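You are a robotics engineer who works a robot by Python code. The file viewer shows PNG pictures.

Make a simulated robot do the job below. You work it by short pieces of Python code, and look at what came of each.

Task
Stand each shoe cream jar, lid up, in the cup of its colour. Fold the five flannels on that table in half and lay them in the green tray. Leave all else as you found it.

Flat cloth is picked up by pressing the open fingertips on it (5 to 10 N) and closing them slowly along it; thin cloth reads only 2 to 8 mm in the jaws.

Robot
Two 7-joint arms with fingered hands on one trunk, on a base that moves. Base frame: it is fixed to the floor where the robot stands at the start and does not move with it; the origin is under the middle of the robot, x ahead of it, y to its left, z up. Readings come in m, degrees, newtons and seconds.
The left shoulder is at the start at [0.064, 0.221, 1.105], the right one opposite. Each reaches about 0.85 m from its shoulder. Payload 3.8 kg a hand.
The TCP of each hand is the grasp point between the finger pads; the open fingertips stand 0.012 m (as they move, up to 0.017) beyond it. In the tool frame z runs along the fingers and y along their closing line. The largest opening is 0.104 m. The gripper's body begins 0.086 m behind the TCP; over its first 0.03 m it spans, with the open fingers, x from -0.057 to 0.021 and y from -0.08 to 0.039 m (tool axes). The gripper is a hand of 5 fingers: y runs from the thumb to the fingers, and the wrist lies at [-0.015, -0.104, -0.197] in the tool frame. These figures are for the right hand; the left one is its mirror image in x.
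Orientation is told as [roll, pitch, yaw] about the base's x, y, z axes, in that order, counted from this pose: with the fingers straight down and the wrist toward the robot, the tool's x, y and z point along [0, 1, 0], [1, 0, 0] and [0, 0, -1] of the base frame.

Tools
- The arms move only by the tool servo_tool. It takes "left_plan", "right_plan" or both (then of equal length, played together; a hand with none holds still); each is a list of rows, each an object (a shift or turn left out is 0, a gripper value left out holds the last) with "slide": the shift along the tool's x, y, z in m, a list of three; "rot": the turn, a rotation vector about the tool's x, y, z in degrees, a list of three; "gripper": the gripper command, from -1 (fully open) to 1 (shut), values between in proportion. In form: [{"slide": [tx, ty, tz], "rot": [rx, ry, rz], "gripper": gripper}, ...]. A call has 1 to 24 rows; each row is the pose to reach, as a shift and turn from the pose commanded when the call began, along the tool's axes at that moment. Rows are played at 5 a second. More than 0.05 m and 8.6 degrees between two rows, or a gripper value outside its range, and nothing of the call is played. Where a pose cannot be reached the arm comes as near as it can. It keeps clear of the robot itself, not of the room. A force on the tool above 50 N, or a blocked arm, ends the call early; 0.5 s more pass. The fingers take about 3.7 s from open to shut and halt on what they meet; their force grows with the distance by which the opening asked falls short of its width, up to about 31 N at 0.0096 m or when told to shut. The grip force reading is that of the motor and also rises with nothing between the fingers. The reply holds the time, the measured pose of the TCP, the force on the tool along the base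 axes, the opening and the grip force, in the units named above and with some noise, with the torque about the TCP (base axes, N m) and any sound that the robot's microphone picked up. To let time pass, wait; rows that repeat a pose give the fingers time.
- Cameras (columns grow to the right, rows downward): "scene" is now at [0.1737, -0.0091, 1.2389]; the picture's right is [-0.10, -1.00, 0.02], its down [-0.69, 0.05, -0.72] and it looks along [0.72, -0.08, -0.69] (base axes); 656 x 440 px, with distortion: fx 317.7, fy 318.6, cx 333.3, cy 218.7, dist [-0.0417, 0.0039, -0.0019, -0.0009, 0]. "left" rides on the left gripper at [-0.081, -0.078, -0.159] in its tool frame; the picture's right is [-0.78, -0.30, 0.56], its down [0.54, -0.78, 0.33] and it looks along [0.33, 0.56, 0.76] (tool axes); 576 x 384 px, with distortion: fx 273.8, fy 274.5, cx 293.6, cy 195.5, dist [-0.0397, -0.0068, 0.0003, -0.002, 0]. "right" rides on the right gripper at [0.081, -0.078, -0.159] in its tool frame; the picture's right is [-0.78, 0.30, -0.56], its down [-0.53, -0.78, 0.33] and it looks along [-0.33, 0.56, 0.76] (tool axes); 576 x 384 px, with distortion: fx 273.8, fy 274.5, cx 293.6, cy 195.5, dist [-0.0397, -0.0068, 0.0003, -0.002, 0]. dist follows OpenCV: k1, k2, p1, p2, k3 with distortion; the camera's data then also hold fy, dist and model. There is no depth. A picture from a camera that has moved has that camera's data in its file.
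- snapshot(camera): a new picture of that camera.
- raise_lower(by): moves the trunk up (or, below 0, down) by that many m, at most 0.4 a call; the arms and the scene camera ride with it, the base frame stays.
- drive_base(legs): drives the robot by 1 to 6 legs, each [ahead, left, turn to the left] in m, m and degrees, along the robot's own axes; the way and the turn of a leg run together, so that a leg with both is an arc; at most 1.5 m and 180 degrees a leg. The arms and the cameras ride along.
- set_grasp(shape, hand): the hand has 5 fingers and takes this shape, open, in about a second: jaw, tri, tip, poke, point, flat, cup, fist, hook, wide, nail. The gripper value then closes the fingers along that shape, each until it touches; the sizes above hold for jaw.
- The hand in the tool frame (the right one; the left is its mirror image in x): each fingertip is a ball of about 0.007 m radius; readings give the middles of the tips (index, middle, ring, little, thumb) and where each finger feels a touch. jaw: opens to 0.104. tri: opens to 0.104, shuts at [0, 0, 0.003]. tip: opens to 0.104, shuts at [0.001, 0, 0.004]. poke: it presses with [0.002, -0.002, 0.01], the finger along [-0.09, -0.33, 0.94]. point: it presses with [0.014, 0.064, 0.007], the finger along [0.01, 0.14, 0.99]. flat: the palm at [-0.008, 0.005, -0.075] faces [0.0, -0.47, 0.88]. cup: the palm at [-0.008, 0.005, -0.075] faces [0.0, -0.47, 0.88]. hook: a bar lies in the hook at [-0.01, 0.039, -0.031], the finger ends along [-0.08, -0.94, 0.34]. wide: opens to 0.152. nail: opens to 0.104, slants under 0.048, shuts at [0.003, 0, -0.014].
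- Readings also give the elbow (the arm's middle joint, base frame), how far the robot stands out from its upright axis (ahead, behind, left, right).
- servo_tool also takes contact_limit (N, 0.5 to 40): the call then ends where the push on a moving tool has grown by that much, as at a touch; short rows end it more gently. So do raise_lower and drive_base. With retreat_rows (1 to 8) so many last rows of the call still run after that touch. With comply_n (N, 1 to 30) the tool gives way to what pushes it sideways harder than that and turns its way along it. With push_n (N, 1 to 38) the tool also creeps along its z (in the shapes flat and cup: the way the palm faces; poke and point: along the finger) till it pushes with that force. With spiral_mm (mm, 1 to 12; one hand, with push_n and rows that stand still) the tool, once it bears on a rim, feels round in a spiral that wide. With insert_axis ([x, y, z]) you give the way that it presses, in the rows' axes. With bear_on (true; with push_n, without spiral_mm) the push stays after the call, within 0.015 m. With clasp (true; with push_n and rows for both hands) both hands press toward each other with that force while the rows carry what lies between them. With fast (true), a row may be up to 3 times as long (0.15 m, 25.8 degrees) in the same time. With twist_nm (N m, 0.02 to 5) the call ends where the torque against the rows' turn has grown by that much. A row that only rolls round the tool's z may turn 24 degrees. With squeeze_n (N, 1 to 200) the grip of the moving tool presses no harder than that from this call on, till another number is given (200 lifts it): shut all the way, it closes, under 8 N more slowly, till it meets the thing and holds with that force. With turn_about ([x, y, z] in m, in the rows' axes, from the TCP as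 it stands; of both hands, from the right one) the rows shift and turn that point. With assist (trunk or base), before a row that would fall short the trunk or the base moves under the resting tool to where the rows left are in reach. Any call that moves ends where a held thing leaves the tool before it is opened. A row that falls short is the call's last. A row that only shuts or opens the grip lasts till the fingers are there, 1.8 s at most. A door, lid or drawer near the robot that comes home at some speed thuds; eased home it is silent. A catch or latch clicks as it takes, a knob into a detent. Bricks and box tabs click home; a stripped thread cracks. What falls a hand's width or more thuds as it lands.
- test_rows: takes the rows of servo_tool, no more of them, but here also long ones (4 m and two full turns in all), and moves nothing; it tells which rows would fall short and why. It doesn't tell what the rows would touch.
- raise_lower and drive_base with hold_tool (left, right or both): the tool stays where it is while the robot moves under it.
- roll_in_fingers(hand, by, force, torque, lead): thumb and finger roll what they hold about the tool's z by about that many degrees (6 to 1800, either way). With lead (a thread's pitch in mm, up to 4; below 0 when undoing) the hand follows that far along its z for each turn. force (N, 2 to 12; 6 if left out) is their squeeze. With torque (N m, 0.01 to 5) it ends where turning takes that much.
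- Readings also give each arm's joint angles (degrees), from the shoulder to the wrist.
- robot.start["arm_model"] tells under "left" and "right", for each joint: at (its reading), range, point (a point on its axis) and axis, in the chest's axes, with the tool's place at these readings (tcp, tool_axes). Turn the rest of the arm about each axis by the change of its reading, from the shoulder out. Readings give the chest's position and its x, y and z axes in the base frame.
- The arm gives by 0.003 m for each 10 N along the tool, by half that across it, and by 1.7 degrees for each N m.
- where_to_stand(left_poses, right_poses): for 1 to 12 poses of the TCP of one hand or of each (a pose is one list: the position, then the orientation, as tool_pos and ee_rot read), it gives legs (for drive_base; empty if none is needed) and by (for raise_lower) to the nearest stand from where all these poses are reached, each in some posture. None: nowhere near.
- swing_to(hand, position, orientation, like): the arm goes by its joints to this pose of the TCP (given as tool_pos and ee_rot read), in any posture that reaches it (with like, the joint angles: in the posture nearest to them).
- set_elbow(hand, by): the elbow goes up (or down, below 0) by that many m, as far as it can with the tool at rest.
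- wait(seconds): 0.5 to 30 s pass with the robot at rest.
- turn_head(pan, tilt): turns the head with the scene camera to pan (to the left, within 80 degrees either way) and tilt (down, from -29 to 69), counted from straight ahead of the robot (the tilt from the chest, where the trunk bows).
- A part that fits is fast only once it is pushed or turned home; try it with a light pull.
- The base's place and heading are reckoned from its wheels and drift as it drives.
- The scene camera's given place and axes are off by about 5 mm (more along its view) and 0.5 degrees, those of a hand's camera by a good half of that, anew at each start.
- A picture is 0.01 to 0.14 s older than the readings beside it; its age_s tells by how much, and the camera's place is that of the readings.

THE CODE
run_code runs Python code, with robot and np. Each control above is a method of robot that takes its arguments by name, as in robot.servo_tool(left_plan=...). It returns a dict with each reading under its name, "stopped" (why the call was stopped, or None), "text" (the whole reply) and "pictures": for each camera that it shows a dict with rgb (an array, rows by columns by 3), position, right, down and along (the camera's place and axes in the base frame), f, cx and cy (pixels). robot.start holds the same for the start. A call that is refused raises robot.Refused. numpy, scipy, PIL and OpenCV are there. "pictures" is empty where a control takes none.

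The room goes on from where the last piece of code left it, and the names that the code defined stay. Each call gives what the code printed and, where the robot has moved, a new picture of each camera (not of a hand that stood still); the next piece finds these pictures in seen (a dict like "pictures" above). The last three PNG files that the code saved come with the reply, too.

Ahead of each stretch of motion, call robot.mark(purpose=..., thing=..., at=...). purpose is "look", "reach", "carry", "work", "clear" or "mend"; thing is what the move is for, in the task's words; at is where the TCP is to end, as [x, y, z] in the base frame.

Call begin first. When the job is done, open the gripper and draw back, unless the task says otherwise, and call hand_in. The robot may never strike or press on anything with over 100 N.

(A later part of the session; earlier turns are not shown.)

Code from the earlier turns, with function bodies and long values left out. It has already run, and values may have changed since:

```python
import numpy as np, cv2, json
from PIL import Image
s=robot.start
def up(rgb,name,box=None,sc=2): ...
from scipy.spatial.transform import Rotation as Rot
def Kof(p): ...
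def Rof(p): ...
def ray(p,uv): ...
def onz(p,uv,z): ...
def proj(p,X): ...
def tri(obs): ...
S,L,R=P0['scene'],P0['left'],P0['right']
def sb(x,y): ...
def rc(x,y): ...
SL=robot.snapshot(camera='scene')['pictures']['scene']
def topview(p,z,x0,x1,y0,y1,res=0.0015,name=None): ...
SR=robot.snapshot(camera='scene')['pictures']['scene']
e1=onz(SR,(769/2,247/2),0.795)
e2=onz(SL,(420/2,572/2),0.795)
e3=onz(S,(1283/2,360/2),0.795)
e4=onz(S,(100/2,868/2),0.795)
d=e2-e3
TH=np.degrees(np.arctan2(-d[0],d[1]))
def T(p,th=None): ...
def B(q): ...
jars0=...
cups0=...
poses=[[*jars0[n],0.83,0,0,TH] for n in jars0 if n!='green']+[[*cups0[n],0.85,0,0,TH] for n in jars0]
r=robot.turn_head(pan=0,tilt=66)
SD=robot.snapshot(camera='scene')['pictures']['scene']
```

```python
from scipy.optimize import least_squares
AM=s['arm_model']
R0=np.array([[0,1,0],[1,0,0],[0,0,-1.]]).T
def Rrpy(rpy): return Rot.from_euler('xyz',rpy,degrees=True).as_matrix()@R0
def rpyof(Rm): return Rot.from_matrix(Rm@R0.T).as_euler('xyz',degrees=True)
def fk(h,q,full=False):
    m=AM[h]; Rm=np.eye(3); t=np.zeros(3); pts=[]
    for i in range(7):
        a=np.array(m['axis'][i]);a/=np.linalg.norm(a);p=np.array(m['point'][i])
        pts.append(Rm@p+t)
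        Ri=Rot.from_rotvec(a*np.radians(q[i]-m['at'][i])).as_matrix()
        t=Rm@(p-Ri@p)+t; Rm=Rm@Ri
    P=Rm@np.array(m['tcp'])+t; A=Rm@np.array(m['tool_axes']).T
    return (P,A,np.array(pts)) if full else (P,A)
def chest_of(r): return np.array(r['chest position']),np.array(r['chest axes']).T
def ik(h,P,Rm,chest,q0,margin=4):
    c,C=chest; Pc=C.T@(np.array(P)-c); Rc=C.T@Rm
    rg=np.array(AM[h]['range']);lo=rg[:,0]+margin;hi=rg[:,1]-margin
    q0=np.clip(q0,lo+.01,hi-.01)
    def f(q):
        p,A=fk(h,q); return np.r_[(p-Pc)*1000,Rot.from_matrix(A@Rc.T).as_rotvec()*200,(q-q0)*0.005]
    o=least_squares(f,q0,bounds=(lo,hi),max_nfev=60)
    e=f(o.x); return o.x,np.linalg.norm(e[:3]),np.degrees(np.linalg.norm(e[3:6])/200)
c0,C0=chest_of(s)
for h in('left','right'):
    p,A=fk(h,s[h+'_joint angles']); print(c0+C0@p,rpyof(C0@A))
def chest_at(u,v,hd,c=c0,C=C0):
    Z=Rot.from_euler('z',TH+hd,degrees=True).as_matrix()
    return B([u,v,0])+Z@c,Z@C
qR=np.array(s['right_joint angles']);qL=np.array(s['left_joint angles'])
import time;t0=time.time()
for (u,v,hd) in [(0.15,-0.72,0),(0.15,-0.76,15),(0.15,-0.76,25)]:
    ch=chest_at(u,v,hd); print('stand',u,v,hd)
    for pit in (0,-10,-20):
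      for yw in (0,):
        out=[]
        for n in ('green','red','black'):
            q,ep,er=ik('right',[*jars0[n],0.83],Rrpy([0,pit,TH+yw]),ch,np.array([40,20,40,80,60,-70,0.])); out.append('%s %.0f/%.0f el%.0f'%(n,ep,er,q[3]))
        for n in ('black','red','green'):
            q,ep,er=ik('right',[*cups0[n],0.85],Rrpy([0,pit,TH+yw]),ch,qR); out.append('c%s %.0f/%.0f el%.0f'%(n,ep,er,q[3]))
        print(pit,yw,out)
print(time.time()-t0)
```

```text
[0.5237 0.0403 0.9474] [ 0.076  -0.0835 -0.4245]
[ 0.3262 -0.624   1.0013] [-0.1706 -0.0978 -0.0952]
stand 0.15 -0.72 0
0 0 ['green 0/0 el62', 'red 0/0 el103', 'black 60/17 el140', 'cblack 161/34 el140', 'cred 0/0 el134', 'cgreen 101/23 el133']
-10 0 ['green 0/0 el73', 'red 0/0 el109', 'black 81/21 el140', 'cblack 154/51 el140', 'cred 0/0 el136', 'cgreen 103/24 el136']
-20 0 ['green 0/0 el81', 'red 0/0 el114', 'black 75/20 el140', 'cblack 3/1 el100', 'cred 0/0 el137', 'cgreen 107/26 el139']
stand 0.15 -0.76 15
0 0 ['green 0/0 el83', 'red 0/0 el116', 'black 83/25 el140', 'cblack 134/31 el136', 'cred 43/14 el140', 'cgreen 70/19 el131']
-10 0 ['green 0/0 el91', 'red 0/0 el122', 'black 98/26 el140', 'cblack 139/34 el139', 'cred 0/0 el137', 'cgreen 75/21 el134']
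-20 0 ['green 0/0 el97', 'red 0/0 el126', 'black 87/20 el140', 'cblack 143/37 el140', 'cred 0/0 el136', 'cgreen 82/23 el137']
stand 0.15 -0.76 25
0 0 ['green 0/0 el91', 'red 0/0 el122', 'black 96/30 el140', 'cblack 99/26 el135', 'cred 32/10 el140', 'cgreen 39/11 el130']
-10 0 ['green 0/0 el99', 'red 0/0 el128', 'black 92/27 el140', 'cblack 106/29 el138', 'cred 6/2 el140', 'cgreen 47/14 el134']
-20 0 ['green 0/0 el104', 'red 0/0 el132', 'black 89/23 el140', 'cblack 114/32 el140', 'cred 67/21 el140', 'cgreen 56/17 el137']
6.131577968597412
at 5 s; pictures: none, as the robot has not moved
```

```python
def _rod(a,t):
    K=np.array([[0,-a[2],a[1]],[a[2],0,-a[0]],[-a[1],a[0],0]]); return np.eye(3)+np.sin(t)*K+(1-np.cos(t))*K@K
_M={h:dict(ax=np.array([np.array(a)/np.linalg.norm(a) for a in AM[h]['axis']]),pt=np.array(AM[h]['point']),at=np.array(AM[h]['at']),tcp=np.array(AM[h]['tcp']),ta=Rot.from_matrix(np.array(AM[h]['tool_axes']).T).as_matrix(),rg=np.array(AM[h]['range'])) for h in AM}
def fkj(h,q):
    m=_M[h];Rm=np.eye(3);t=np.zeros(3);pts=np.zeros((7,3));ax=np.zeros((7,3))
    for i in range(7):
        pts[i]=Rm@m['pt'][i]+t; ax[i]=Rm@m['ax'][i]
        Ri=_rod(m['ax'][i],np.radians(q[i]-m['at'][i])); t=Rm@(m['pt'][i]-Ri@m['pt'][i])+t; Rm=Rm@Ri
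    P=Rm@m['tcp']+t
    return P,Rm@m['ta'],np.vstack([np.cross(ax,P-pts).T,ax.T*0.2]),pts
def ik(h,P,Rm,chest,q0,margin=4,it=60):
    c,C=chest; Pc=C.T@(np.array(P)-c); Rc=C.T@Rm
    rg=_M[h]['rg'];lo=rg[:,0]+margin;hi=rg[:,1]-margin
    q=np.clip(np.array(q0,float),lo,hi)
    for k in range(it):
        p,A,J,_=fkj(h,q); E=Rc@A.T
        w=Rot.from_matrix(E).as_rotvec()
        e=np.r_[Pc-p,0.2*w]; n=np.linalg.norm(e)
        if n<2e-4: break
        if n>0.08: e*=0.08/n
        Jw=J.copy()
        for _ in range(3):
            dq=np.degrees(Jw.T@np.linalg.solve(Jw@Jw.T+2e-4*np.eye(6),e))
            bad=((q<=lo+1e-6)&(dq<0))|((q>=hi-1e-6)&(dq>0))
            if not bad.any(): break
            Jw[:,bad]=0
        q=np.clip(q+dq,lo,hi)
    return q,np.linalg.norm(Pc-p)*1000,np.degrees(np.linalg.norm(w))
def ikpath(h,P,Rm,chest,q0,n=6):
    c,C=chest;p,A,_,_=fkj(h,q0);p=c+C@p;A=C@A;w=Rot.from_matrix(Rm@A.T).as_rotvec();q=q0
    for t in np.linspace(0,1,n+1)[1:]:
        q,ep,er=ik(h,p+(np.array(P)-p)*t,Rot.from_rotvec(w*t).as_matrix()@A,chest,q,it=25)
    return q,ep,er
t0=time.time()
for dz in (0,0.12):
  for (u,v,hd) in [(0.06,-0.62,0),(0.08,-0.55,0),(0.08,-0.72,0),(0.1,-0.55,0),(0.1,-0.62,0)]:
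    ch=chest_at(u,v,hd); ch=(ch[0]+[0,0,dz],ch[1])
    for pit,yw in ((0,0),(0,25)):
        out=[]
        for n in ('green','red','black','white'):
            q,ep,er=ikpath('right',[*jars0[n],0.83],Rrpy([0,pit,TH+yw]),ch,qR); out.append('%s %.0f el%.0f w%.0f'%(n,ep,q[3],q[5]))
        for n in ('black','red','green','blue'):
            q,ep,er=ikpath('right',[*cups0[n],0.85],Rrpy([0,pit,TH+yw]),ch,qR); out.append('c%s %.0f el%.0f w%.0f'%(n,ep,q[3],q[5]))
        print(dz,u,v,pit,yw,'|'.join(out))
print(time.time()-t0)
```

```text
0 0.06 -0.62 0 0 green 68 el57 w-18|red 0 el69 w-30|black 6 el140 w-64|white 0 el140 w-55|cblack 94 el133 w-56|cred 0 el136 w-77|cgreen 50 el122 w-57|cblue 103 el123 w-49
0 0.06 -0.62 0 25 green 74 el54 w-20|red 0 el57 w-34|black 0 el135 w-58|white 0 el136 w-39|cblack 79 el132 w-45|cred 0 el138 w-50|cgreen 34 el119 w-45|cblue 91 el121 w-38
0 0.08 -0.55 0 0 green 56 el50 w-17|red 0 el67 w-30|black 0 el138 w-66|white 6 el140 w-60|cblack 52 el137 w-66|cred 17 el140 w-64|cgreen 11 el125 w-67|cblue 57 el125 w-58
0 0.08 -0.55 0 25 green 66 el48 w-25|red 1 el52 w-39|black 0 el130 w-65|white 0 el137 w-52|cblack 34 el135 w-54|cred 14 el140 w-43|cgreen 0 el123 w-47|cblue 41 el123 w-45
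0 0.08 -0.72 0 0 green 63 el68 w-22|red 0 el83 w-34|black 28 el140 w-54|white 0 el139 w-66|cblack 162 el134 w-47|cred 49 el137 w-66|cgreen 108 el126 w-50|cblue 171 el126 w-43
0 0.08 -0.72 0 25 green 65 el64 w-18|red 0 el76 w-29|black 16 el140 w-44|white 0 el139 w-46|cblack 151 el133 w-38|cred 30 el135 w-55|cgreen 95 el124 w-38|cblue 162 el124 w-33
0 0.1 -0.55 0 0 green 42 el50 w-19|red 0 el74 w-29|black 3 el140 w-68|white 17 el140 w-62|cblack 52 el140 w-67|cred 26 el140 w-65|cgreen 9 el128 w-70|cblue 55 el128 w-60
0 0.1 -0.55 0 25 green 53 el48 w-27|red 0 el60 w-38|black 0 el133 w-68|white 0 el140 w-57|cblack 34 el138 w-56|cred 24 el140 w-43|cgreen 0 el127 w-48|cblue 38 el125 w-48
0 0.1 -0.62 0 0 green 39 el58 w-21|red 0 el82 w-30|black 24 el140 w-69|white 21 el140 w-55|cblack 93 el138 w-58|cred 9 el140 w-79|cgreen 45 el128 w-62|cblue 97 el128 w-52
0 0.1 -0.62 0 25 green 47 el54 w-24|red 0 el72 w-32|black 5 el140 w-64|white 10 el140 w-41|cblack 77 el137 w-48|cred 13 el140 w-51|cgreen 27 el125 w-49|cblue 84 el126 w-41
0.12 0.06 -0.62 0 0 green 125 el66 w-0|red 34 el72 w-6|black 0 el130 w-56|white 0 el128 w-68|cblack 139 el132 w-44|cred 34 el132 w-56|cgreen 94 el121 w-42|cblue 152 el123 w-38
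0.12 0.06 -0.62 0 25 green 129 el65 w-6|red 41 el70 w-10|black 0 el124 w-47|white 0 el125 w-49|cblack 129 el130 w-34|cred 17 el130 w-44|cgreen 83 el119 w-30|cblue 143 el121 w-28
0.12 0.08 -0.55 0 0 green 113 el63 w-3|red 24 el67 w-4|black 0 el127 w-53|white 0 el130 w-59|cblack 93 el134 w-50|cred 0 el135 w-82|cgreen 50 el123 w-48|cblue 102 el124 w-43
0.12 0.08 -0.55 0 25 green 118 el62 w-8|red 42 el67 w-14|black 0 el119 w-52|white 0 el125 w-46|cblack 80 el132 w-39|cred 0 el135 w-65|cgreen 36 el120 w-34|cblue 91 el122 w-32
0.12 0.08 -0.72 0 0 green 121 el76 w-12|red 34 el84 w-17|black 0 el137 w-68|white 0 el127 w-82|cblack 210 el133 w-39|cred 89 el134 w-50|cgreen 156 el125 w-39|cblue 220 el125 w-36
0.12 0.08 -0.72 0 25 green 123 el73 w-3|red 35 el79 w-4|black 0 el133 w-54|white 0 el127 w-64|cblack 202 el132 w-31|cred 75 el132 w-39|cgreen 148 el123 w-29|cblue 213 el124 w-27
0.12 0.1 -0.55 0 0 green 98 el63 w-3|red 13 el69 w-4|black 0 el129 w-54|white 0 el133 w-60|cblack 92 el136 w-51|cred 0 el138 w-83|cgreen 47 el125 w-50|cblue 98 el126 w-45
0.12 0.1 -0.55 0 25 green 104 el62 w-9|red 33 el69 w-15|black 0 el122 w-54|white 0 el128 w-49|cblack 79 el135 w-40|cred 0 el138 w-65|cgreen 32 el122 w-36|cblue 87 el124 w-33
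0.12 0.1 -0.62 0 0 green 96 el69 w-7|red 8 el75 w-6|black 0 el136 w-57|white 0 el135 w-69|cblack 137 el136 w-46|cred 34 el138 w-60|cgreen 87 el126 w-46|cblue 144 el127 w-41
0.12 0.1 -0.62 0 25 green 101 el67 w-7|red 22 el73 w-11|black 0 el130 w-52|white 0 el132 w-54|cblack 126 el134 w-36|cred 0 el134 w-74|cgreen 75 el124 w-34|cblue 135 el125 w-31
5.457535028457642
at 5 s; pictures: none, as the robot has not moved
```

```python
rng=np.random.default_rng(0)
def ikall(h,P,Rm,ch,n=12):
    rg=_M[h]['rg'];sols=[]
    for k in range(n):
        q0=rng.uniform(rg[:,0]*0.7,rg[:,1]*0.7); q0[3]=rng.uniform(40,120)
        q,ep,er=ik(h,P,Rm,ch,q0,it=80)
        if ep<1 and er<0.5: sols.append(q)
    return sols
def marg(h,q): rg=_M[h]['rg']; return np.minimum(q-rg[:,0],rg[:,1]-q).min()
ch=chest_at(0.1,-0.58,0)
for nm,P in [('green',[*jars0['green'],.83]),('black',[*jars0['black'],.83]),('cblack',[*cups0['black'],.85]),('cblue',[*cups0['blue'],.85]),('cred',[*cups0['red'],.85])]:
    for pit,yw in ((0,0),(0,30),(-15,0)):
        so=ikall('right',P,Rrpy([0,pit,TH+yw]),ch)
        so.sort(key=lambda q:-marg('right',q))
        print(nm,pit,yw,len(so))
        for q in so[:3]: print('    ',np.round(q),np.round(T(ch[0]+ch[1]@fkj('right',q)[3][3]),2))
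```

```text
green 0 0 0
green 0 30 0
green -15 0 8
     [ 68.  30. -23.  42.  45. -44. -12.] [ 0.4  -0.94  0.99]
     [ 66.  23.  -5.  42.  32. -48. -19.] [ 0.4  -0.91  0.97]
     [ 71.  34. -35.  42.  53. -41.  -8.] [ 0.39 -0.95  1.  ]
black 0 0 0
black 0 30 12
     [ 36. 121. -56. 135. 108. -16. -20.] [ 0.12 -1.06  1.23]
     [-13.  29.  38. 135.  64. -89. -26.] [ 0.08 -0.96  0.87]
     [  -3.   18.   38.  135.   56. -101.  -33.] [ 0.12 -0.91  0.83]
black -15 0 0
cblack 0 0 9
     [  13.  -17.  -53.  122.  -39. -106.   31.] [ 0.19 -0.69  0.83]
     [  10.  -19.  -52.  122.  -42. -104.   29.] [ 0.18 -0.68  0.84]
     [  76.   11.  -84.  122.   31. -111.   96.] [ 0.43 -0.83  0.98]
cblack 0 30 6
     [ 76.  22. -82. 128.  35. -89.  68.] [ 0.42 -0.88  0.99]
     [ 126.   13. -118.  128.   54.  -57.  101.] [ 0.43 -0.84  1.22]
     [ 128.   12. -119.  128.   55.  -56.  102.] [ 0.43 -0.84  1.22]
cblack -15 0 10
     [ 12.  -6. -62. 126. -46. -97.  41.] [ 0.19 -0.74  0.82]
     [  18.   -3.  -64.  126.  -42. -101.   45.] [ 0.21 -0.76  0.82]
     [ 100.    5. -107.  126.   36. -106.  121.] [ 0.46 -0.8   1.09]
cblue 0 0 8
     [  28.  -16.  -43.  109.  -25. -103.   33.] [ 0.27 -0.7   0.85]
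     [  54.    5.  -61.  109.    8. -108.   63.] [ 0.38 -0.8   0.9 ]
     [  51.    3.  -59.  109.    4. -108.   60.] [ 0.36 -0.79  0.89]
cblue 0 30 7
     [ 97.  23. -96. 113.  49. -68.  69.] [ 0.44 -0.89  1.08]
     [ 42.   4. -47. 113.  13. -95.  26.] [ 0.33 -0.8   0.87]
     [ 41.   3. -47. 113.  12. -96.  25.] [ 0.33 -0.8   0.86]
cblue -15 0 8
     [  41.    4.  -62.  115.  -18. -101.   57.] [ 0.33 -0.79  0.86]
     [  43.    4.  -63.  115.  -16. -101.   59.] [ 0.33 -0.8   0.86]
     [  85.   13.  -94.  115. -158.   99.  -82.] [ 0.44 -0.84  1.02]
cred 0 0 0
cred 0 30 0
cred -15 0 0
at 5 s; pictures: none, as the robot has not moved
```

```python
for el in (5,20,30,45,60,120,130,135,140,144):
    q=np.array([60,20,-60,el,20,-60,40.]);P,A,_,pts=fkj('right',q)
    w=P+A@np.array([-0.015,-0.104,-0.197]); print(el,round(np.linalg.norm(w-pts[1]),3),end='; ')
print()
def wd(P,rpy,ch): 
    sh=ch[0]+ch[1]@np.array([0.0397,-0.221,0]); return np.linalg.norm(np.array(P)+Rrpy(rpy)@np.array([-0.015,-0.104,-0.197])-sh)
for dz in (0,0.05,0.1):
  for u,v,hd in [(0.1,-0.6,0),(0.1,-0.7,0),(0.1,-0.75,10),(0.08,-0.75,10),(0.08,-0.8,20),(0.06,-0.8,25)]:
    ch=chest_at(u,v,hd); ch=(ch[0]+[0,0,dz],ch[1])
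    print(dz,u,v,hd,'green',[round(wd([*jars0['green'],.83],[0,p,TH],ch),3) for p in (0,-10,-20)],'red %.3f'%wd([*jars0['red'],.83],[0,0,TH],ch),
      'black',[round(wd([*jars0['black'],.83],[0,0,TH+y],ch),3) for y in (0,40)],'white',[round(wd([*jars0['white'],.83],[0,0,TH+y],ch),3) for y in (0,40)],'cred',[round(wd([*cups0['red'],.87],[0,0,TH+y],ch),3) for y in (0,40)])
```

```text
5 0.622; 20 0.621; 30 0.615; 45 0.596; 60 0.567; 120 0.363; 130 0.318; 135 0.294; 140 0.27; 144 0.251; 
0 0.1 -0.6 0 green [np.float64(0.634), np.float64(0.606), np.float64(0.585)] red 0.513 black [np.float64(0.235), np.float64(0.297)] white [np.float64(0.234), np.float64(0.276)] cred [np.float64(0.241), np.float64(0.244)]
0 0.1 -0.7 0 green [np.float64(0.613), np.float64(0.584), np.float64(0.562)] red 0.487 black [np.float64(0.204), np.float64(0.249)] white [np.float64(0.25), np.float64(0.267)] cred [np.float64(0.307), np.float64(0.289)]
0 0.1 -0.75 10 green [np.float64(0.573), np.float64(0.544), np.float64(0.522)] red 0.446 black [np.float64(0.17), np.float64(0.205)] white [np.float64(0.235), np.float64(0.238)] cred [np.float64(0.314), np.float64(0.284)]
0 0.08 -0.75 10 green [np.float64(0.593), np.float64(0.564), np.float64(0.541)] red 0.466 black [np.float64(0.188), np.float64(0.224)] white [np.float64(0.251), np.float64(0.257)] cred [np.float64(0.325), np.float64(0.298)]
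0 0.08 -0.8 20 green [np.float64(0.557), np.float64(0.528), np.float64(0.506)] red 0.430 black [np.float64(0.163), np.float64(0.188)] white [np.float64(0.241), np.float64(0.235)] cred [np.float64(0.333), np.float64(0.297)]
0 0.06 -0.8 25 green [np.float64(0.562), np.float64(0.533), np.float64(0.511)] red 0.435 black [np.float64(0.164), np.float64(0.193)] white [np.float64(0.237), np.float64(0.234)] cred [np.float64(0.324), np.float64(0.29)]
0.05 0.1 -0.6 0 green [np.float64(0.642), np.float64(0.616), np.float64(0.597)] red 0.523 black [np.float64(0.256), np.float64(0.314)] white [np.float64(0.255), np.float64(0.294)] cred [np.float64(0.253), np.float64(0.257)]
0.05 0.1 -0.7 0 green [np.float64(0.622), np.float64(0.595), np.float64(0.575)] red 0.498 black [np.float64(0.228), np.float64(0.269)] white [np.float64(0.27), np.float64(0.286)] cred [np.float64(0.317), np.float64(0.3)]
0.05 0.1 -0.75 10 green [np.float64(0.582), np.float64(0.555), np.float64(0.536)] red 0.457 black [np.float64(0.198), np.float64(0.229)] white [np.float64(0.256), np.float64(0.259)] cred [np.float64(0.324), np.float64(0.295)]
0.05 0.08 -0.75 10 green [np.float64(0.601), np.float64(0.574), np.float64(0.555)] red 0.476 black [np.float64(0.214), np.float64(0.245)] white [np.float64(0.27), np.float64(0.276)] cred [np.float64(0.334), np.float64(0.309)]
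0.05 0.08 -0.8 20 green [np.float64(0.566), np.float64(0.54), np.float64(0.521)] red 0.442 black [np.float64(0.192), np.float64(0.213)] white [np.float64(0.262), np.float64(0.256)] cred [np.float64(0.342), np.float64(0.308)]
0.05 0.06 -0.8 25 green [np.float64(0.571), np.float64(0.545), np.float64(0.525)] red 0.446 black [np.float64(0.193), np.float64(0.218)] white [np.float64(0.257), np.float64(0.255)] cred [np.float64(0.333), np.float64(0.301)]
0.1 0.1 -0.6 0 green [np.float64(0.654), np.float64(0.63), np.float64(0.614)] red 0.537 black [np.float64(0.284), np.float64(0.337)] white [np.float64(0.283), np.float64(0.319)] cred [np.float64(0.275), np.float64(0.278)]
0.1 0.1 -0.7 0 green [np.float64(0.634), np.float64(0.609), np.float64(0.592)] red 0.513 black [np.float64(0.259), np.float64(0.296)] white [np.float64(0.297), np.float64(0.311)] cred [np.float64(0.334), np.float64(0.318)]
0.1 0.1 -0.75 10 green [np.float64(0.595), np.float64(0.571), np.float64(0.554)] red 0.474 black [np.float64(0.233), np.float64(0.26)] white [np.float64(0.284), np.float64(0.287)] cred [np.float64(0.341), np.float64(0.314)]
0.1 0.08 -0.75 10 green [np.float64(0.614), np.float64(0.589), np.float64(0.573)] red 0.492 black [np.float64(0.247), np.float64(0.275)] white [np.float64(0.297), np.float64(0.302)] cred [np.float64(0.351), np.float64(0.326)]
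0.1 0.08 -0.8 20 green [np.float64(0.58), np.float64(0.556), np.float64(0.54)] red 0.459 black [np.float64(0.229), np.float64(0.246)] white [np.float64(0.289), np.float64(0.284)] cred [np.float64(0.358), np.float64(0.325)]
0.1 0.06 -0.8 25 green [np.float64(0.584), np.float64(0.56), np.float64(0.544)] red 0.463 black [np.float64(0.229), np.float64(0.251)] white [np.float64(0.285), np.float64(0.284)] cred [np.float64(0.35), np.float64(0.319)]
at 5 s; pictures: none, as the robot has not moved
```

```python
ST={'r':s}
def upd(r):
    if 'left_tool_pos' in r: ST['r']=r
    return r
def pose(h): r=ST['r']; return np.array(r[h+'_tool_pos'],float),Rrpy(r[h+'_ee_rot'])
def gval(op): return float(np.clip(1-op/0.052,-1,1))
def RT(yaw=0,pitch=0,roll=0):
    # orientation in the table frame; pitch<0 points the fingers forward
    return Rrpy([roll,pitch,TH+yaw])
def rows_from(h,poses,grips=None):
    p0,A0=pose(h); rows=[]
    for i,(p,A) in enumerate(poses):
        row={'slide':[float(x) for x in A0.T@(np.array(p)-p0)],'rot':[float(x) for x in Rot.from_matrix(A0.T@A).as_rotvec(degrees=True)]}
        if grips is not None and grips[i] is not None: row['gripper']=float(grips[i])
        rows.append(row)
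    return rows
def dense(pts,blend=0.04):
    pts=[np.array(p,float) for p in pts]; out=[pts[0]]
    for i in range(1,len(pts)-1):
        a,b,c=pts[i-1],pts[i],pts[i+1]; la,lc=np.linalg.norm(b-a),np.linalg.norm(c-b)
        ra=min(blend,la*(0.5 if i>1 else 0.8)); rc_=min(blend,lc*(0.5 if i<len(pts)-2 else 0.8))
        A_=b+(a-b)*ra/max(la,1e-9); C_=b+(c-b)*rc_/max(lc,1e-9)
        for t in np.linspace(0,1,12): out.append((1-t)**2*A_+2*t*(1-t)*b+t*t*C_)
    out.append(pts[-1]); out=np.array(out)
    sl=np.r_[0,np.cumsum(np.linalg.norm(np.diff(out,axis=0),axis=1))]
    return out,sl
def ease(n,a=0.25,b=0.3):
    t=(np.arange(400)+.5)/400; v=np.minimum(1,np.minimum(0.25+0.75*t/a,0.15+0.85*(1-t)/b)); c=np.r_[0,np.cumsum(v)];c/=c[-1]
    return np.interp(np.arange(1,n+1)/n,np.linspace(0,1,401),c)
def path(h,wps,A1=None,step=0.042,blend=0.04,n=None,rspan=(0,1),start=None):
    p0,A0=pose(h) if start is None else start
    out,sl=dense([p0]+list(wps),blend); Ltot=sl[-1]
    w=Rot.from_matrix((A0 if A1 is None else A1)@A0.T).as_rotvec(); ang=np.degrees(np.linalg.norm(w))
    def mk(n):
        e=ease(n); f=np.clip((e-rspan[0])/(rspan[1]-rspan[0]),0,1)
        return e,f
    if n is None:
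        n=1
        while True:
            e,f=mk(n)
            if np.diff(np.r_[0,e]).max()*Ltot<=step and np.diff(np.r_[0,f]).max()*ang<=8.0: break
            n+=1
    e,f=mk(n)
    return [(np.array([np.interp(x*Ltot,sl,out[:,k]) for k in range(3)]),Rot.from_rotvec(w*y).as_matrix()@A0) for x,y in zip(e,f)]
def brief(r,hs=('left','right')):
    print('t',r['clock'],'stopped:',r['stopped'],'base',r['robot x, y, heading'],'chest z',r['chest position'][2])
    for h in hs:
        e=np.array(r[h+'_ee_rot'])-[0,0,TH]
        print(' ',h,'T',T(r[h+'_tool_pos']),'rpy',np.round(e,1),'F',r[h+'_force'],'op',r[h+'_opening'],'gf',r[h+'_finger_force'],'q',r[h+'_joint angles'],'elb',np.round(T(r[h+'_elbow']),2))
    known=('clock','left_','right_','trunk travel','robot x','stands out','chest','head pan')
    for l in r['text'].split('\n'):
        if not l.startswith(known) or 'touch' in l: print('   >',l)
def servo(L_=None,R_=None,gl=None,gr=None,quiet=False,**kw):
    a={}
    if L_ is not None: a['left_plan']=rows_from('left',L_,gl)
    if R_ is not None: a['right_plan']=rows_from('right',R_,gr)
    r=upd(robot.servo_tool(**a,**kw))
    if not quiet: brief(r,[h for h,x in (('left',L_),('right',R_)) if x is not None])
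    return r
def test(L_=None,R_=None):
    a={}
    if L_ is not None: a['left_plan']=rows_from('left',L_)
    if R_ is not None: a['right_plan']=rows_from('right',R_)
    print('TEST:',robot.test_rows(**a)['text'])
def snap(c): return upd(robot.snapshot(camera=c))['pictures'][c]
pl=path('left',[[0.42,0.36,0.98]],Rrpy([0,0,-10]))
print(len(pl)); test(pl)
```

```text
11
TEST: every row is in reach
left fingertips at the last pose, as now bent (base frame): [[0.476, 0.344, 0.977], [0.48, 0.361, 0.976], [0.484, 0.376, 0.98], [0.483, 0.393, 0.999], [0.362, 0.37, 0.978]]
at 5 s; pictures: scene
```

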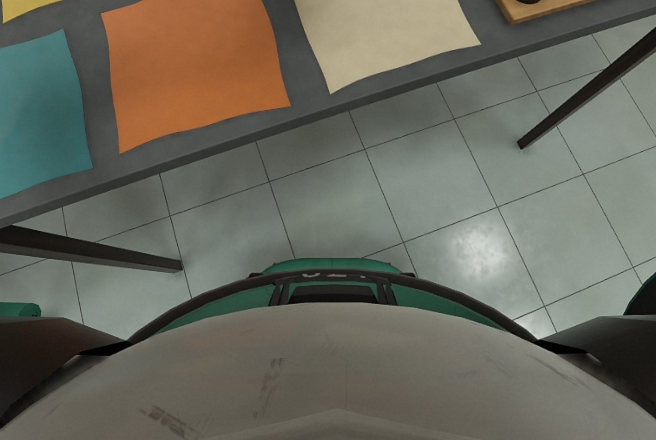

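```python
def leg_to(u,v,hd=0):
    x,y,a=ST['r']['robot x, y, heading']; tgt=B([u,v]); phi=np.radians(TH+hd-a)
    d=T(tgt-np.array([x,y]),a)
    if abs(phi)>1e-4:
        V=np.array([[np.sin(phi),-(1-np.cos(phi))],[1-np.cos(phi),np.sin(phi)]])/phi; d=np.linalg.solve(V,d)
    return [float(d[0]),float(d[1]),float(np.degrees(phi))]
robot.mark(purpose="clear",thing="left hand out of the way of the cups",at=[0.42,0.36,0.98])
r=servo(L_=pl)
lg=leg_to(0.02,-0.60); print(lg)
robot.mark(purpose="reach",thing="shoe cream jars",at=[float(x) for x in B([0.347,-1.22,1.0])])
r=upd(robot.drive_base(legs=[lg])); brief(r)
r=upd(robot.turn_head(pan=-15,tilt=36))
S1=snap('scene'); up(S1['rgb'],'a.png',None,2)
print(T(ST['r']['robot x, y, heading'][:2]))
```

```text
t 7.6 stopped: None base [-0.0007, 0.0032, -0.1] chest z 1.1112
  left T [0.5181 0.1943 0.9799] rpy [ -0.1  -0.3 -30. ] F [0.1, -0.2, 0.1] op 0.1038 gf 0.0 q [73.5, 108.6, -52.4, 130.3, 93.2, -57.1, 17.9] elb [0.18 0.47 1.15]
   > left joints allow a turn about the tool's z of: [120.0, -70.0]
[0.12537677919576518, -0.5935848609366843, 20.13888908221272]
t 11.4 stopped: None base [0.2315, -0.5692, 20.0] chest z 1.1112
  left T [ 0.4414 -0.2511  0.9803] rpy [-0.1 -0.2 -9.8] F [0.2, -0.3, -0.1] op 0.1038 gf 0.2 q [73.5, 108.5, -52.4, 130.4, 93.1, -57.2, 18.0] elb [ 0.03 -0.11  1.15]
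  right T [ 0.3502 -1.2352  1.0002] rpy [-0.2  0.   0.1] F [0.1, -0.4, 0.3] op 0.1038 gf 0.0 q [-31.0, 61.2, 81.4, 97.0, 84.7, -91.6, -21.5] elb [ 0.01 -1.1   1.01]
[ 0.0224 -0.6141]
at 13 s; pictures: scene, right, left, a.png
```

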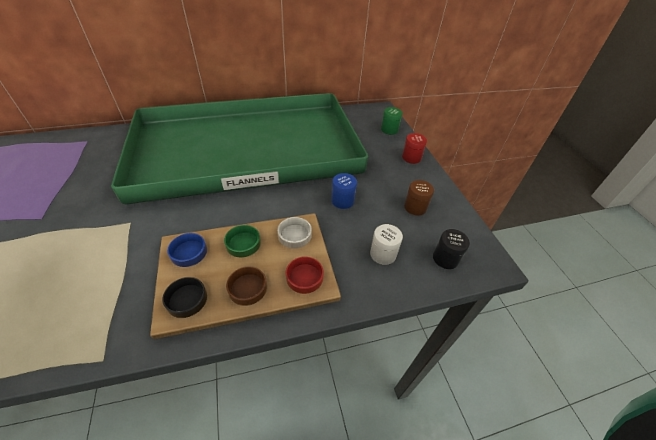

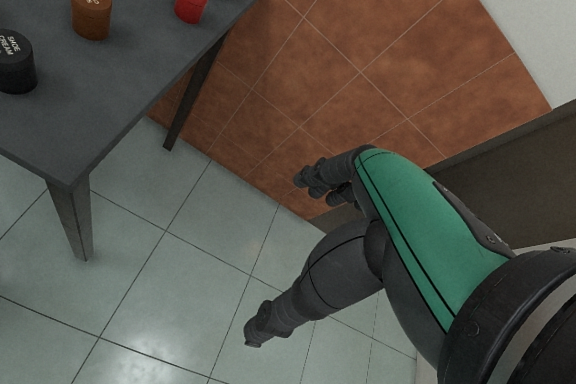

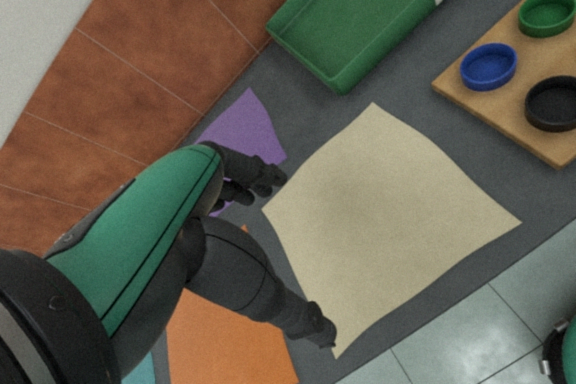

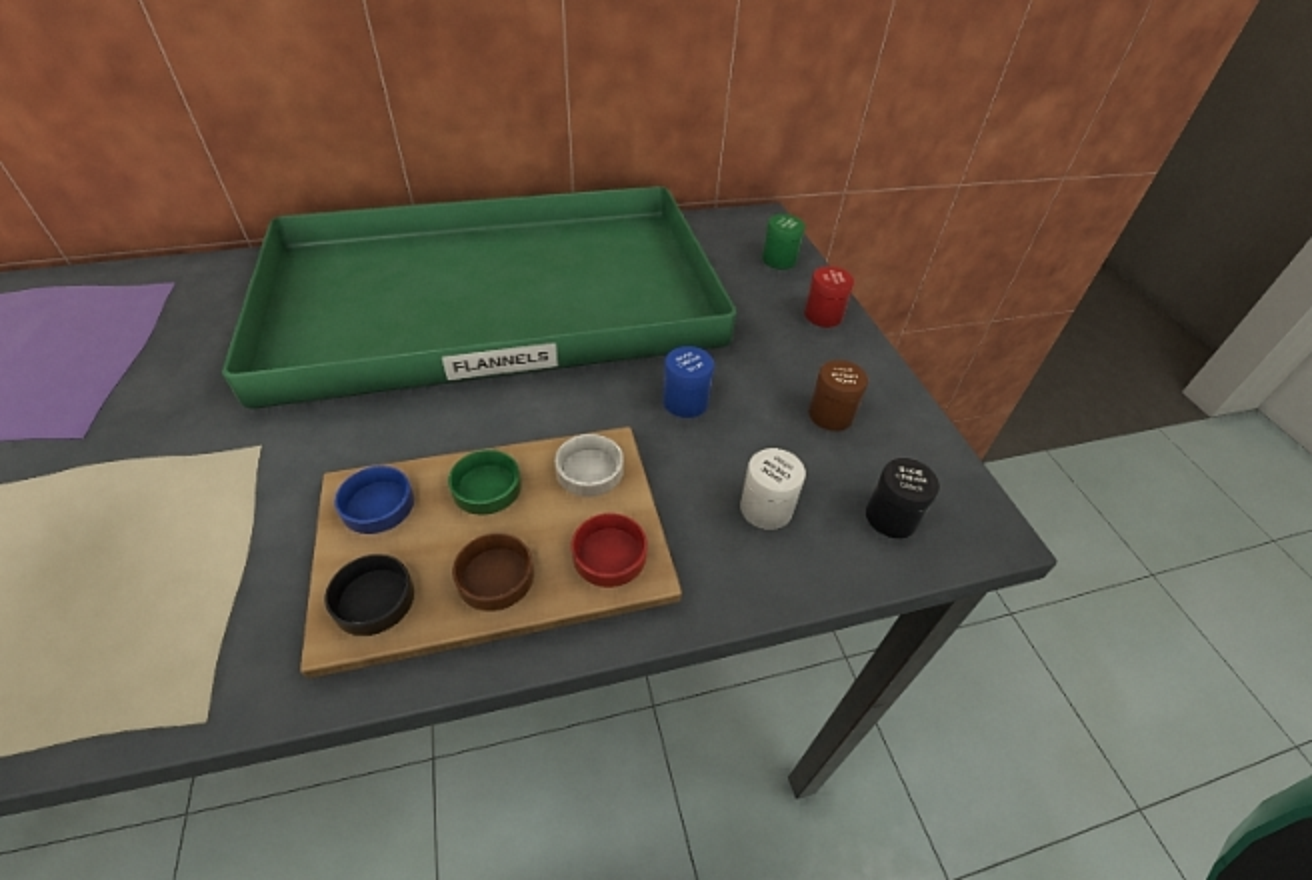

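```python
R1=snap('right');L1=snap('left')
def zoom(p,box,sc,name,pts=None,grid=10):
    x0,y0,x1,y1=box
    im=cv2.resize(p['rgb'][y0:y1,x0:x1],None,fx=sc,fy=sc,interpolation=cv2.INTER_CUBIC)
    f=lambda u,v:(int(round((u-x0+.5)*sc-.5)),int(round((v-y0+.5)*sc-.5)))
    if grid:
        for u in range(int(np.ceil(x0/grid))*grid,x1,grid):
            a=f(u,y0)[0]; cv2.line(im,(a,0),(a,6),(255,255,0),1)
            if u%(2*grid)==0: cv2.putText(im,str(u),(a-12,18),0,0.4,(255,255,0),1)
        for v in range(int(np.ceil(y0/grid))*grid,y1,grid):
            a=f(x0,v)[1]; cv2.line(im,(0,a),(6,a),(255,255,0),1)
            if v%(2*grid)==0: cv2.putText(im,str(v),(8,a+4),0,0.4,(255,255,0),1)
    if pts is not None:
        for u,v in np.array(pts).reshape(-1,2):
            if abs(u)<5000 and abs(v)<5000: cv2.circle(im,f(u,v),1,(255,0,255),-1)
    if name: Image.fromarray(im).save(name)
    return im
zoom(S1,(140,200,360,345),6,'a.png');zoom(S1,(320,95,480,280),6,'b.png');zoom(L1,(420,0,576,180),6,'c.png');
```

```text
at 13 s; pictures: a.png, b.png, c.png
```

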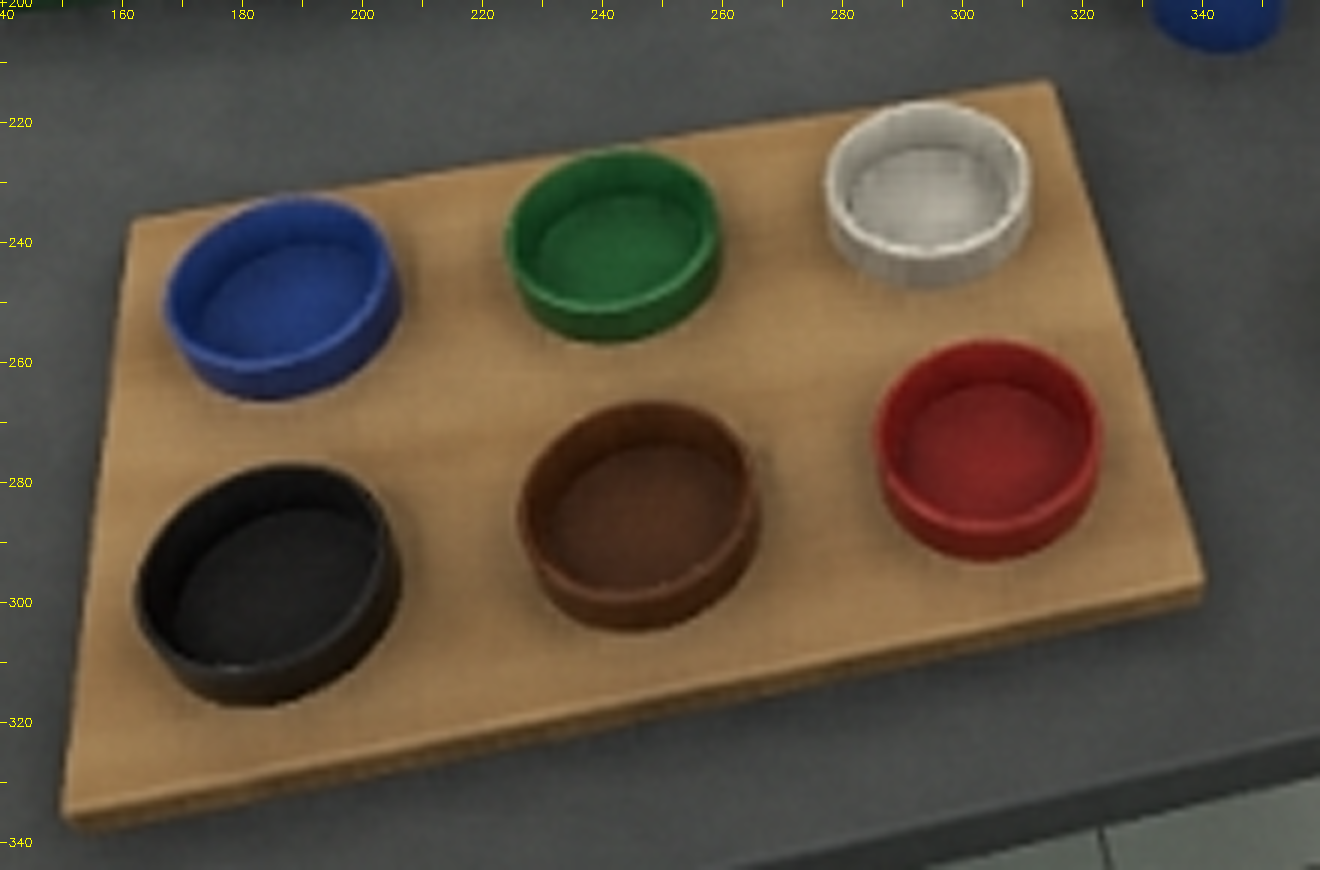

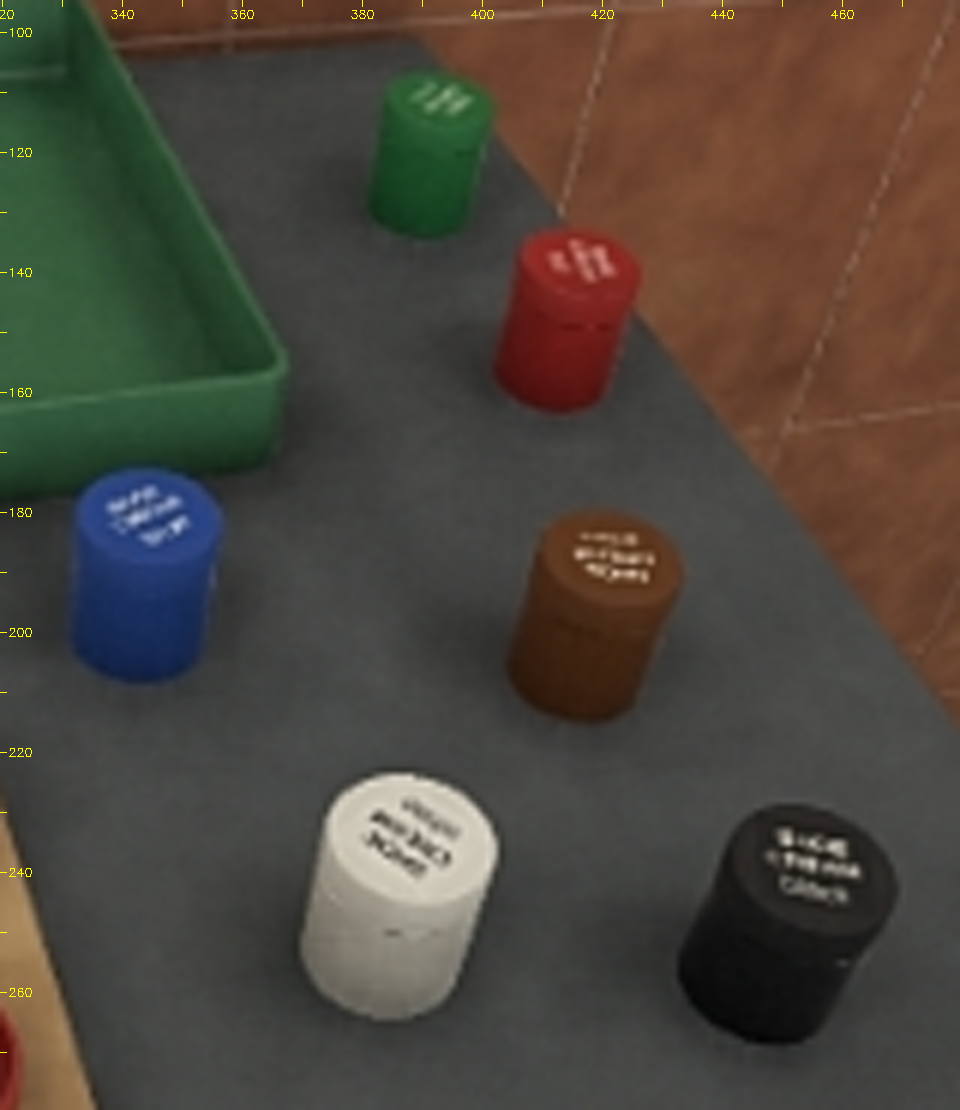

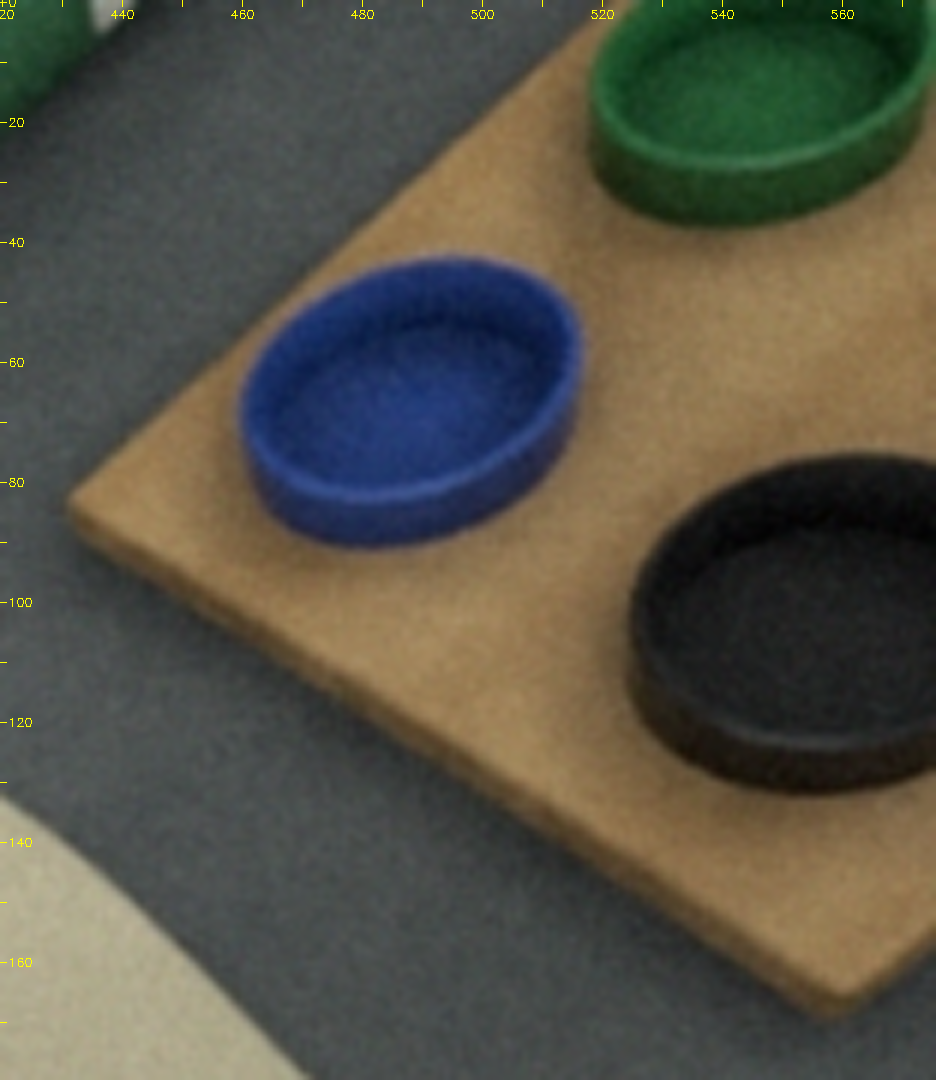

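```python
from scipy.ndimage import map_coordinates, gaussian_filter
def circ(c,rad,z,n=72):
    a=np.arange(n)*2*np.pi/n; return np.c_[c[0]+rad*np.cos(a),c[1]+rad*np.sin(a),np.full(n,z)]
def hullpts(p,c,rad,z0,z1):
    uv=proj(p,np.r_[circ(c,rad,z0),circ(c,rad,z1)]).astype(np.float32)
    return cv2.convexHull(uv).reshape(-1,2)
def edgepts(p,hull,w=3,n=60,mask=None):
    hh=np.r_[hull,hull[:1]].astype(float); sl=np.r_[0,np.cumsum(np.linalg.norm(np.diff(hh,axis=0),axis=1))]
    t=np.arange(n)/n*sl[-1]; P=np.c_[np.interp(t,sl,hh[:,0]),np.interp(t,sl,hh[:,1])]
    tg=np.roll(P,-1,0)-np.roll(P,1,0); N=np.c_[tg[:,1],-tg[:,0]]; N/=np.linalg.norm(N,axis=1)[:,None]
    lab=cv2.cvtColor(p['rgb'],cv2.COLOR_RGB2LAB).astype(float); lab=gaussian_filter(lab,(0.6,0.6,0))
    o=np.arange(-w,w+.01,0.25); Q=P[:,None]+o[None,:,None]*N[:,None]
    v=np.stack([map_coordinates(lab[...,k],[Q[...,1],Q[...,0]],order=3,mode='nearest') for k in range(3)],-1)*[0.6,1,1]
    g=np.linalg.norm(np.gradient(v,axis=1),axis=2); i=g.argmax(1)
    E=Q[np.arange(n),i]; H,W=lab.shape[:2]
    ok=(i>0)&(i<len(o)-1)&(E[:,0]>1)&(E[:,0]<W-2)&(E[:,1]>1)&(E[:,1]<H-2)&(g.max(1)>0.5)
    if mask is not None: ok&=mask(E)
    return E[ok]
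def fitcyl(ps,c,rad,z0,z1,free='xy',ws=(5,3,2),mask=None,dz=0):
    x=dict(x=c[0],y=c[1],r=rad,a=z0,b=z1,z=dz); keys=list(free)
    def H(p,x): return hullpts(p,(x['x'],x['y']),x['r'],x['a']+x['z'],x['b']+x['z'])
    for w in ws:
        Es=[edgepts(p,H(p,x),w,mask=mask) for p in ps]
        def f(v):
            y=dict(x);y.update(zip(keys,v/1000));out=[]
            for p,E in zip(ps,Es):
                hl=H(p,y).reshape(-1,1,2); out+=[cv2.pointPolygonTest(hl,(float(a),float(b)),True) for a,b in E]
            return np.array(out)
        v0=np.array([x[k] for k in keys])*1000
        o=least_squares(lambda d:f(v0+d-1),np.ones(len(keys)),diff_step=0.05,loss='soft_l1',f_scale=0.4)
        x.update(zip(keys,(v0+o.x-1)/1000))
    x['res']=float(np.median(np.abs(o.fun))); x['n']=len(o.fun); x['hull']=[H(p,x) for p in ps]
    return x
def za(x,y): return (140+(x+.5)/6-.5,200+(y+.5)/6-.5)
def zb(x,y): return (320+(x+.5)/6-.5,95+(y+.5)/6-.5)
ZT=0.795
cup1={};jar1={};allp=[]
for n,uv in dict(blue=(282,283),green=(612,230),white=(928,178),black=(265,570),brown=(637,498),red=(988,435)).items():
    c=onz(S1,za(*uv),0.821); x=fitcyl([S1],c,0.03,0.805,0.821,'xyrb'); cup1[n]=np.array([x['x'],x['y']]); allp+=list(x['hull'][0])
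    print('cup',n,T(cup1[n]),round(x['r'],4),round(x['b'],4),round(x['res'],2),T(cups0[n]))
for n,uv in dict(green=(438,98),red=(580,262),blue=(148,516),brown=(611,558),white=(411,838),black=(812,868)).items():
    c=onz(S1,zb(*uv),0.847); x=fitcyl([S1],c,0.021,ZT,0.847,'xyrb'); jar1[n]=np.array([x['x'],x['y']]); allp+=list(x['hull'][0])
    print('jar',n,T(jar1[n]),round(x['r'],4),round(x['b'],4),round(x['res'],2),T(jars0[n]))
zoom(S1,(140,95,480,345),4,'a.png',allp);
for n in('blue','black'):
    x=fitcyl([S1,L1],cup1[n],0.03,0.805,0.821,'xyrab',ws=(8,5,3,2)); print(n,T([x['x'],x['y']]),x['r'],x['a'],x['b'],x['res'])
for n in('brown','black'):
    x=fitcyl([S1,R1],jar1[n],0.021,ZT,0.847,'xyrab',ws=(8,5,3,2)); print(n,T([x['x'],x['y']]),x['r'],x['a'],x['b'],x['res'])
```

```text
cup blue [ 0.5543 -0.5025] 0.0288 0.8202 0.01 [ 0.5539 -0.4984]
cup green [ 0.5543 -0.5913] 0.0286 0.8205 0.02 [ 0.5545 -0.5864]
cup white [ 0.5542 -0.68  ] 0.0288 0.8226 0.13 [ 0.5549 -0.6772]
cup black [ 0.465  -0.5031] 0.0289 0.8204 0.02 [ 0.4651 -0.497 ]
cup brown [ 0.465  -0.5916] 0.0287 0.8207 0.03 [ 0.4656 -0.5848]
cup red [ 0.465  -0.6802] 0.0285 0.8215 0.05 [ 0.4658 -0.6738]
jar green [ 0.869  -0.9865] 0.0227 0.8474 0.24 [ 0.8715 -0.9854]
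jar red [ 0.7428 -0.9926] 0.0225 0.8439 0.23 [ 0.7426 -0.986 ]
jar blue [ 0.6324 -0.7905] 0.0226 0.8385 0.24 [ 0.6306 -0.7821]
jar brown [ 0.5842 -0.9291] 0.0221 0.8391 0.17 [ 0.5848 -0.9245]
jar white [ 0.489  -0.8238] 0.0232 0.8464 0.02 [ 0.4886 -0.8165]
jar black [ 0.4548 -0.9283] 0.0223 0.8366 0.19 [ 0.4563 -0.9243]
blue [ 0.5434 -0.5068] 0.028383709563864188 0.8188214552128608 0.8334890028875305 0.24524743710450397
black [ 0.4572 -0.5068] 0.027972093068548958 0.8165454051230727 0.8325537230120366 0.12473031328106422
brown [ 0.5807 -0.9265] 0.022350115819871726 0.7904317460496793 0.8316560475073713 0.31857990561218175
black [ 0.4519 -0.925 ] 0.02199819040535044 0.7866855384703689 0.8424330612574878 0.2573201337717017
at 13 s; pictures: a.png
```

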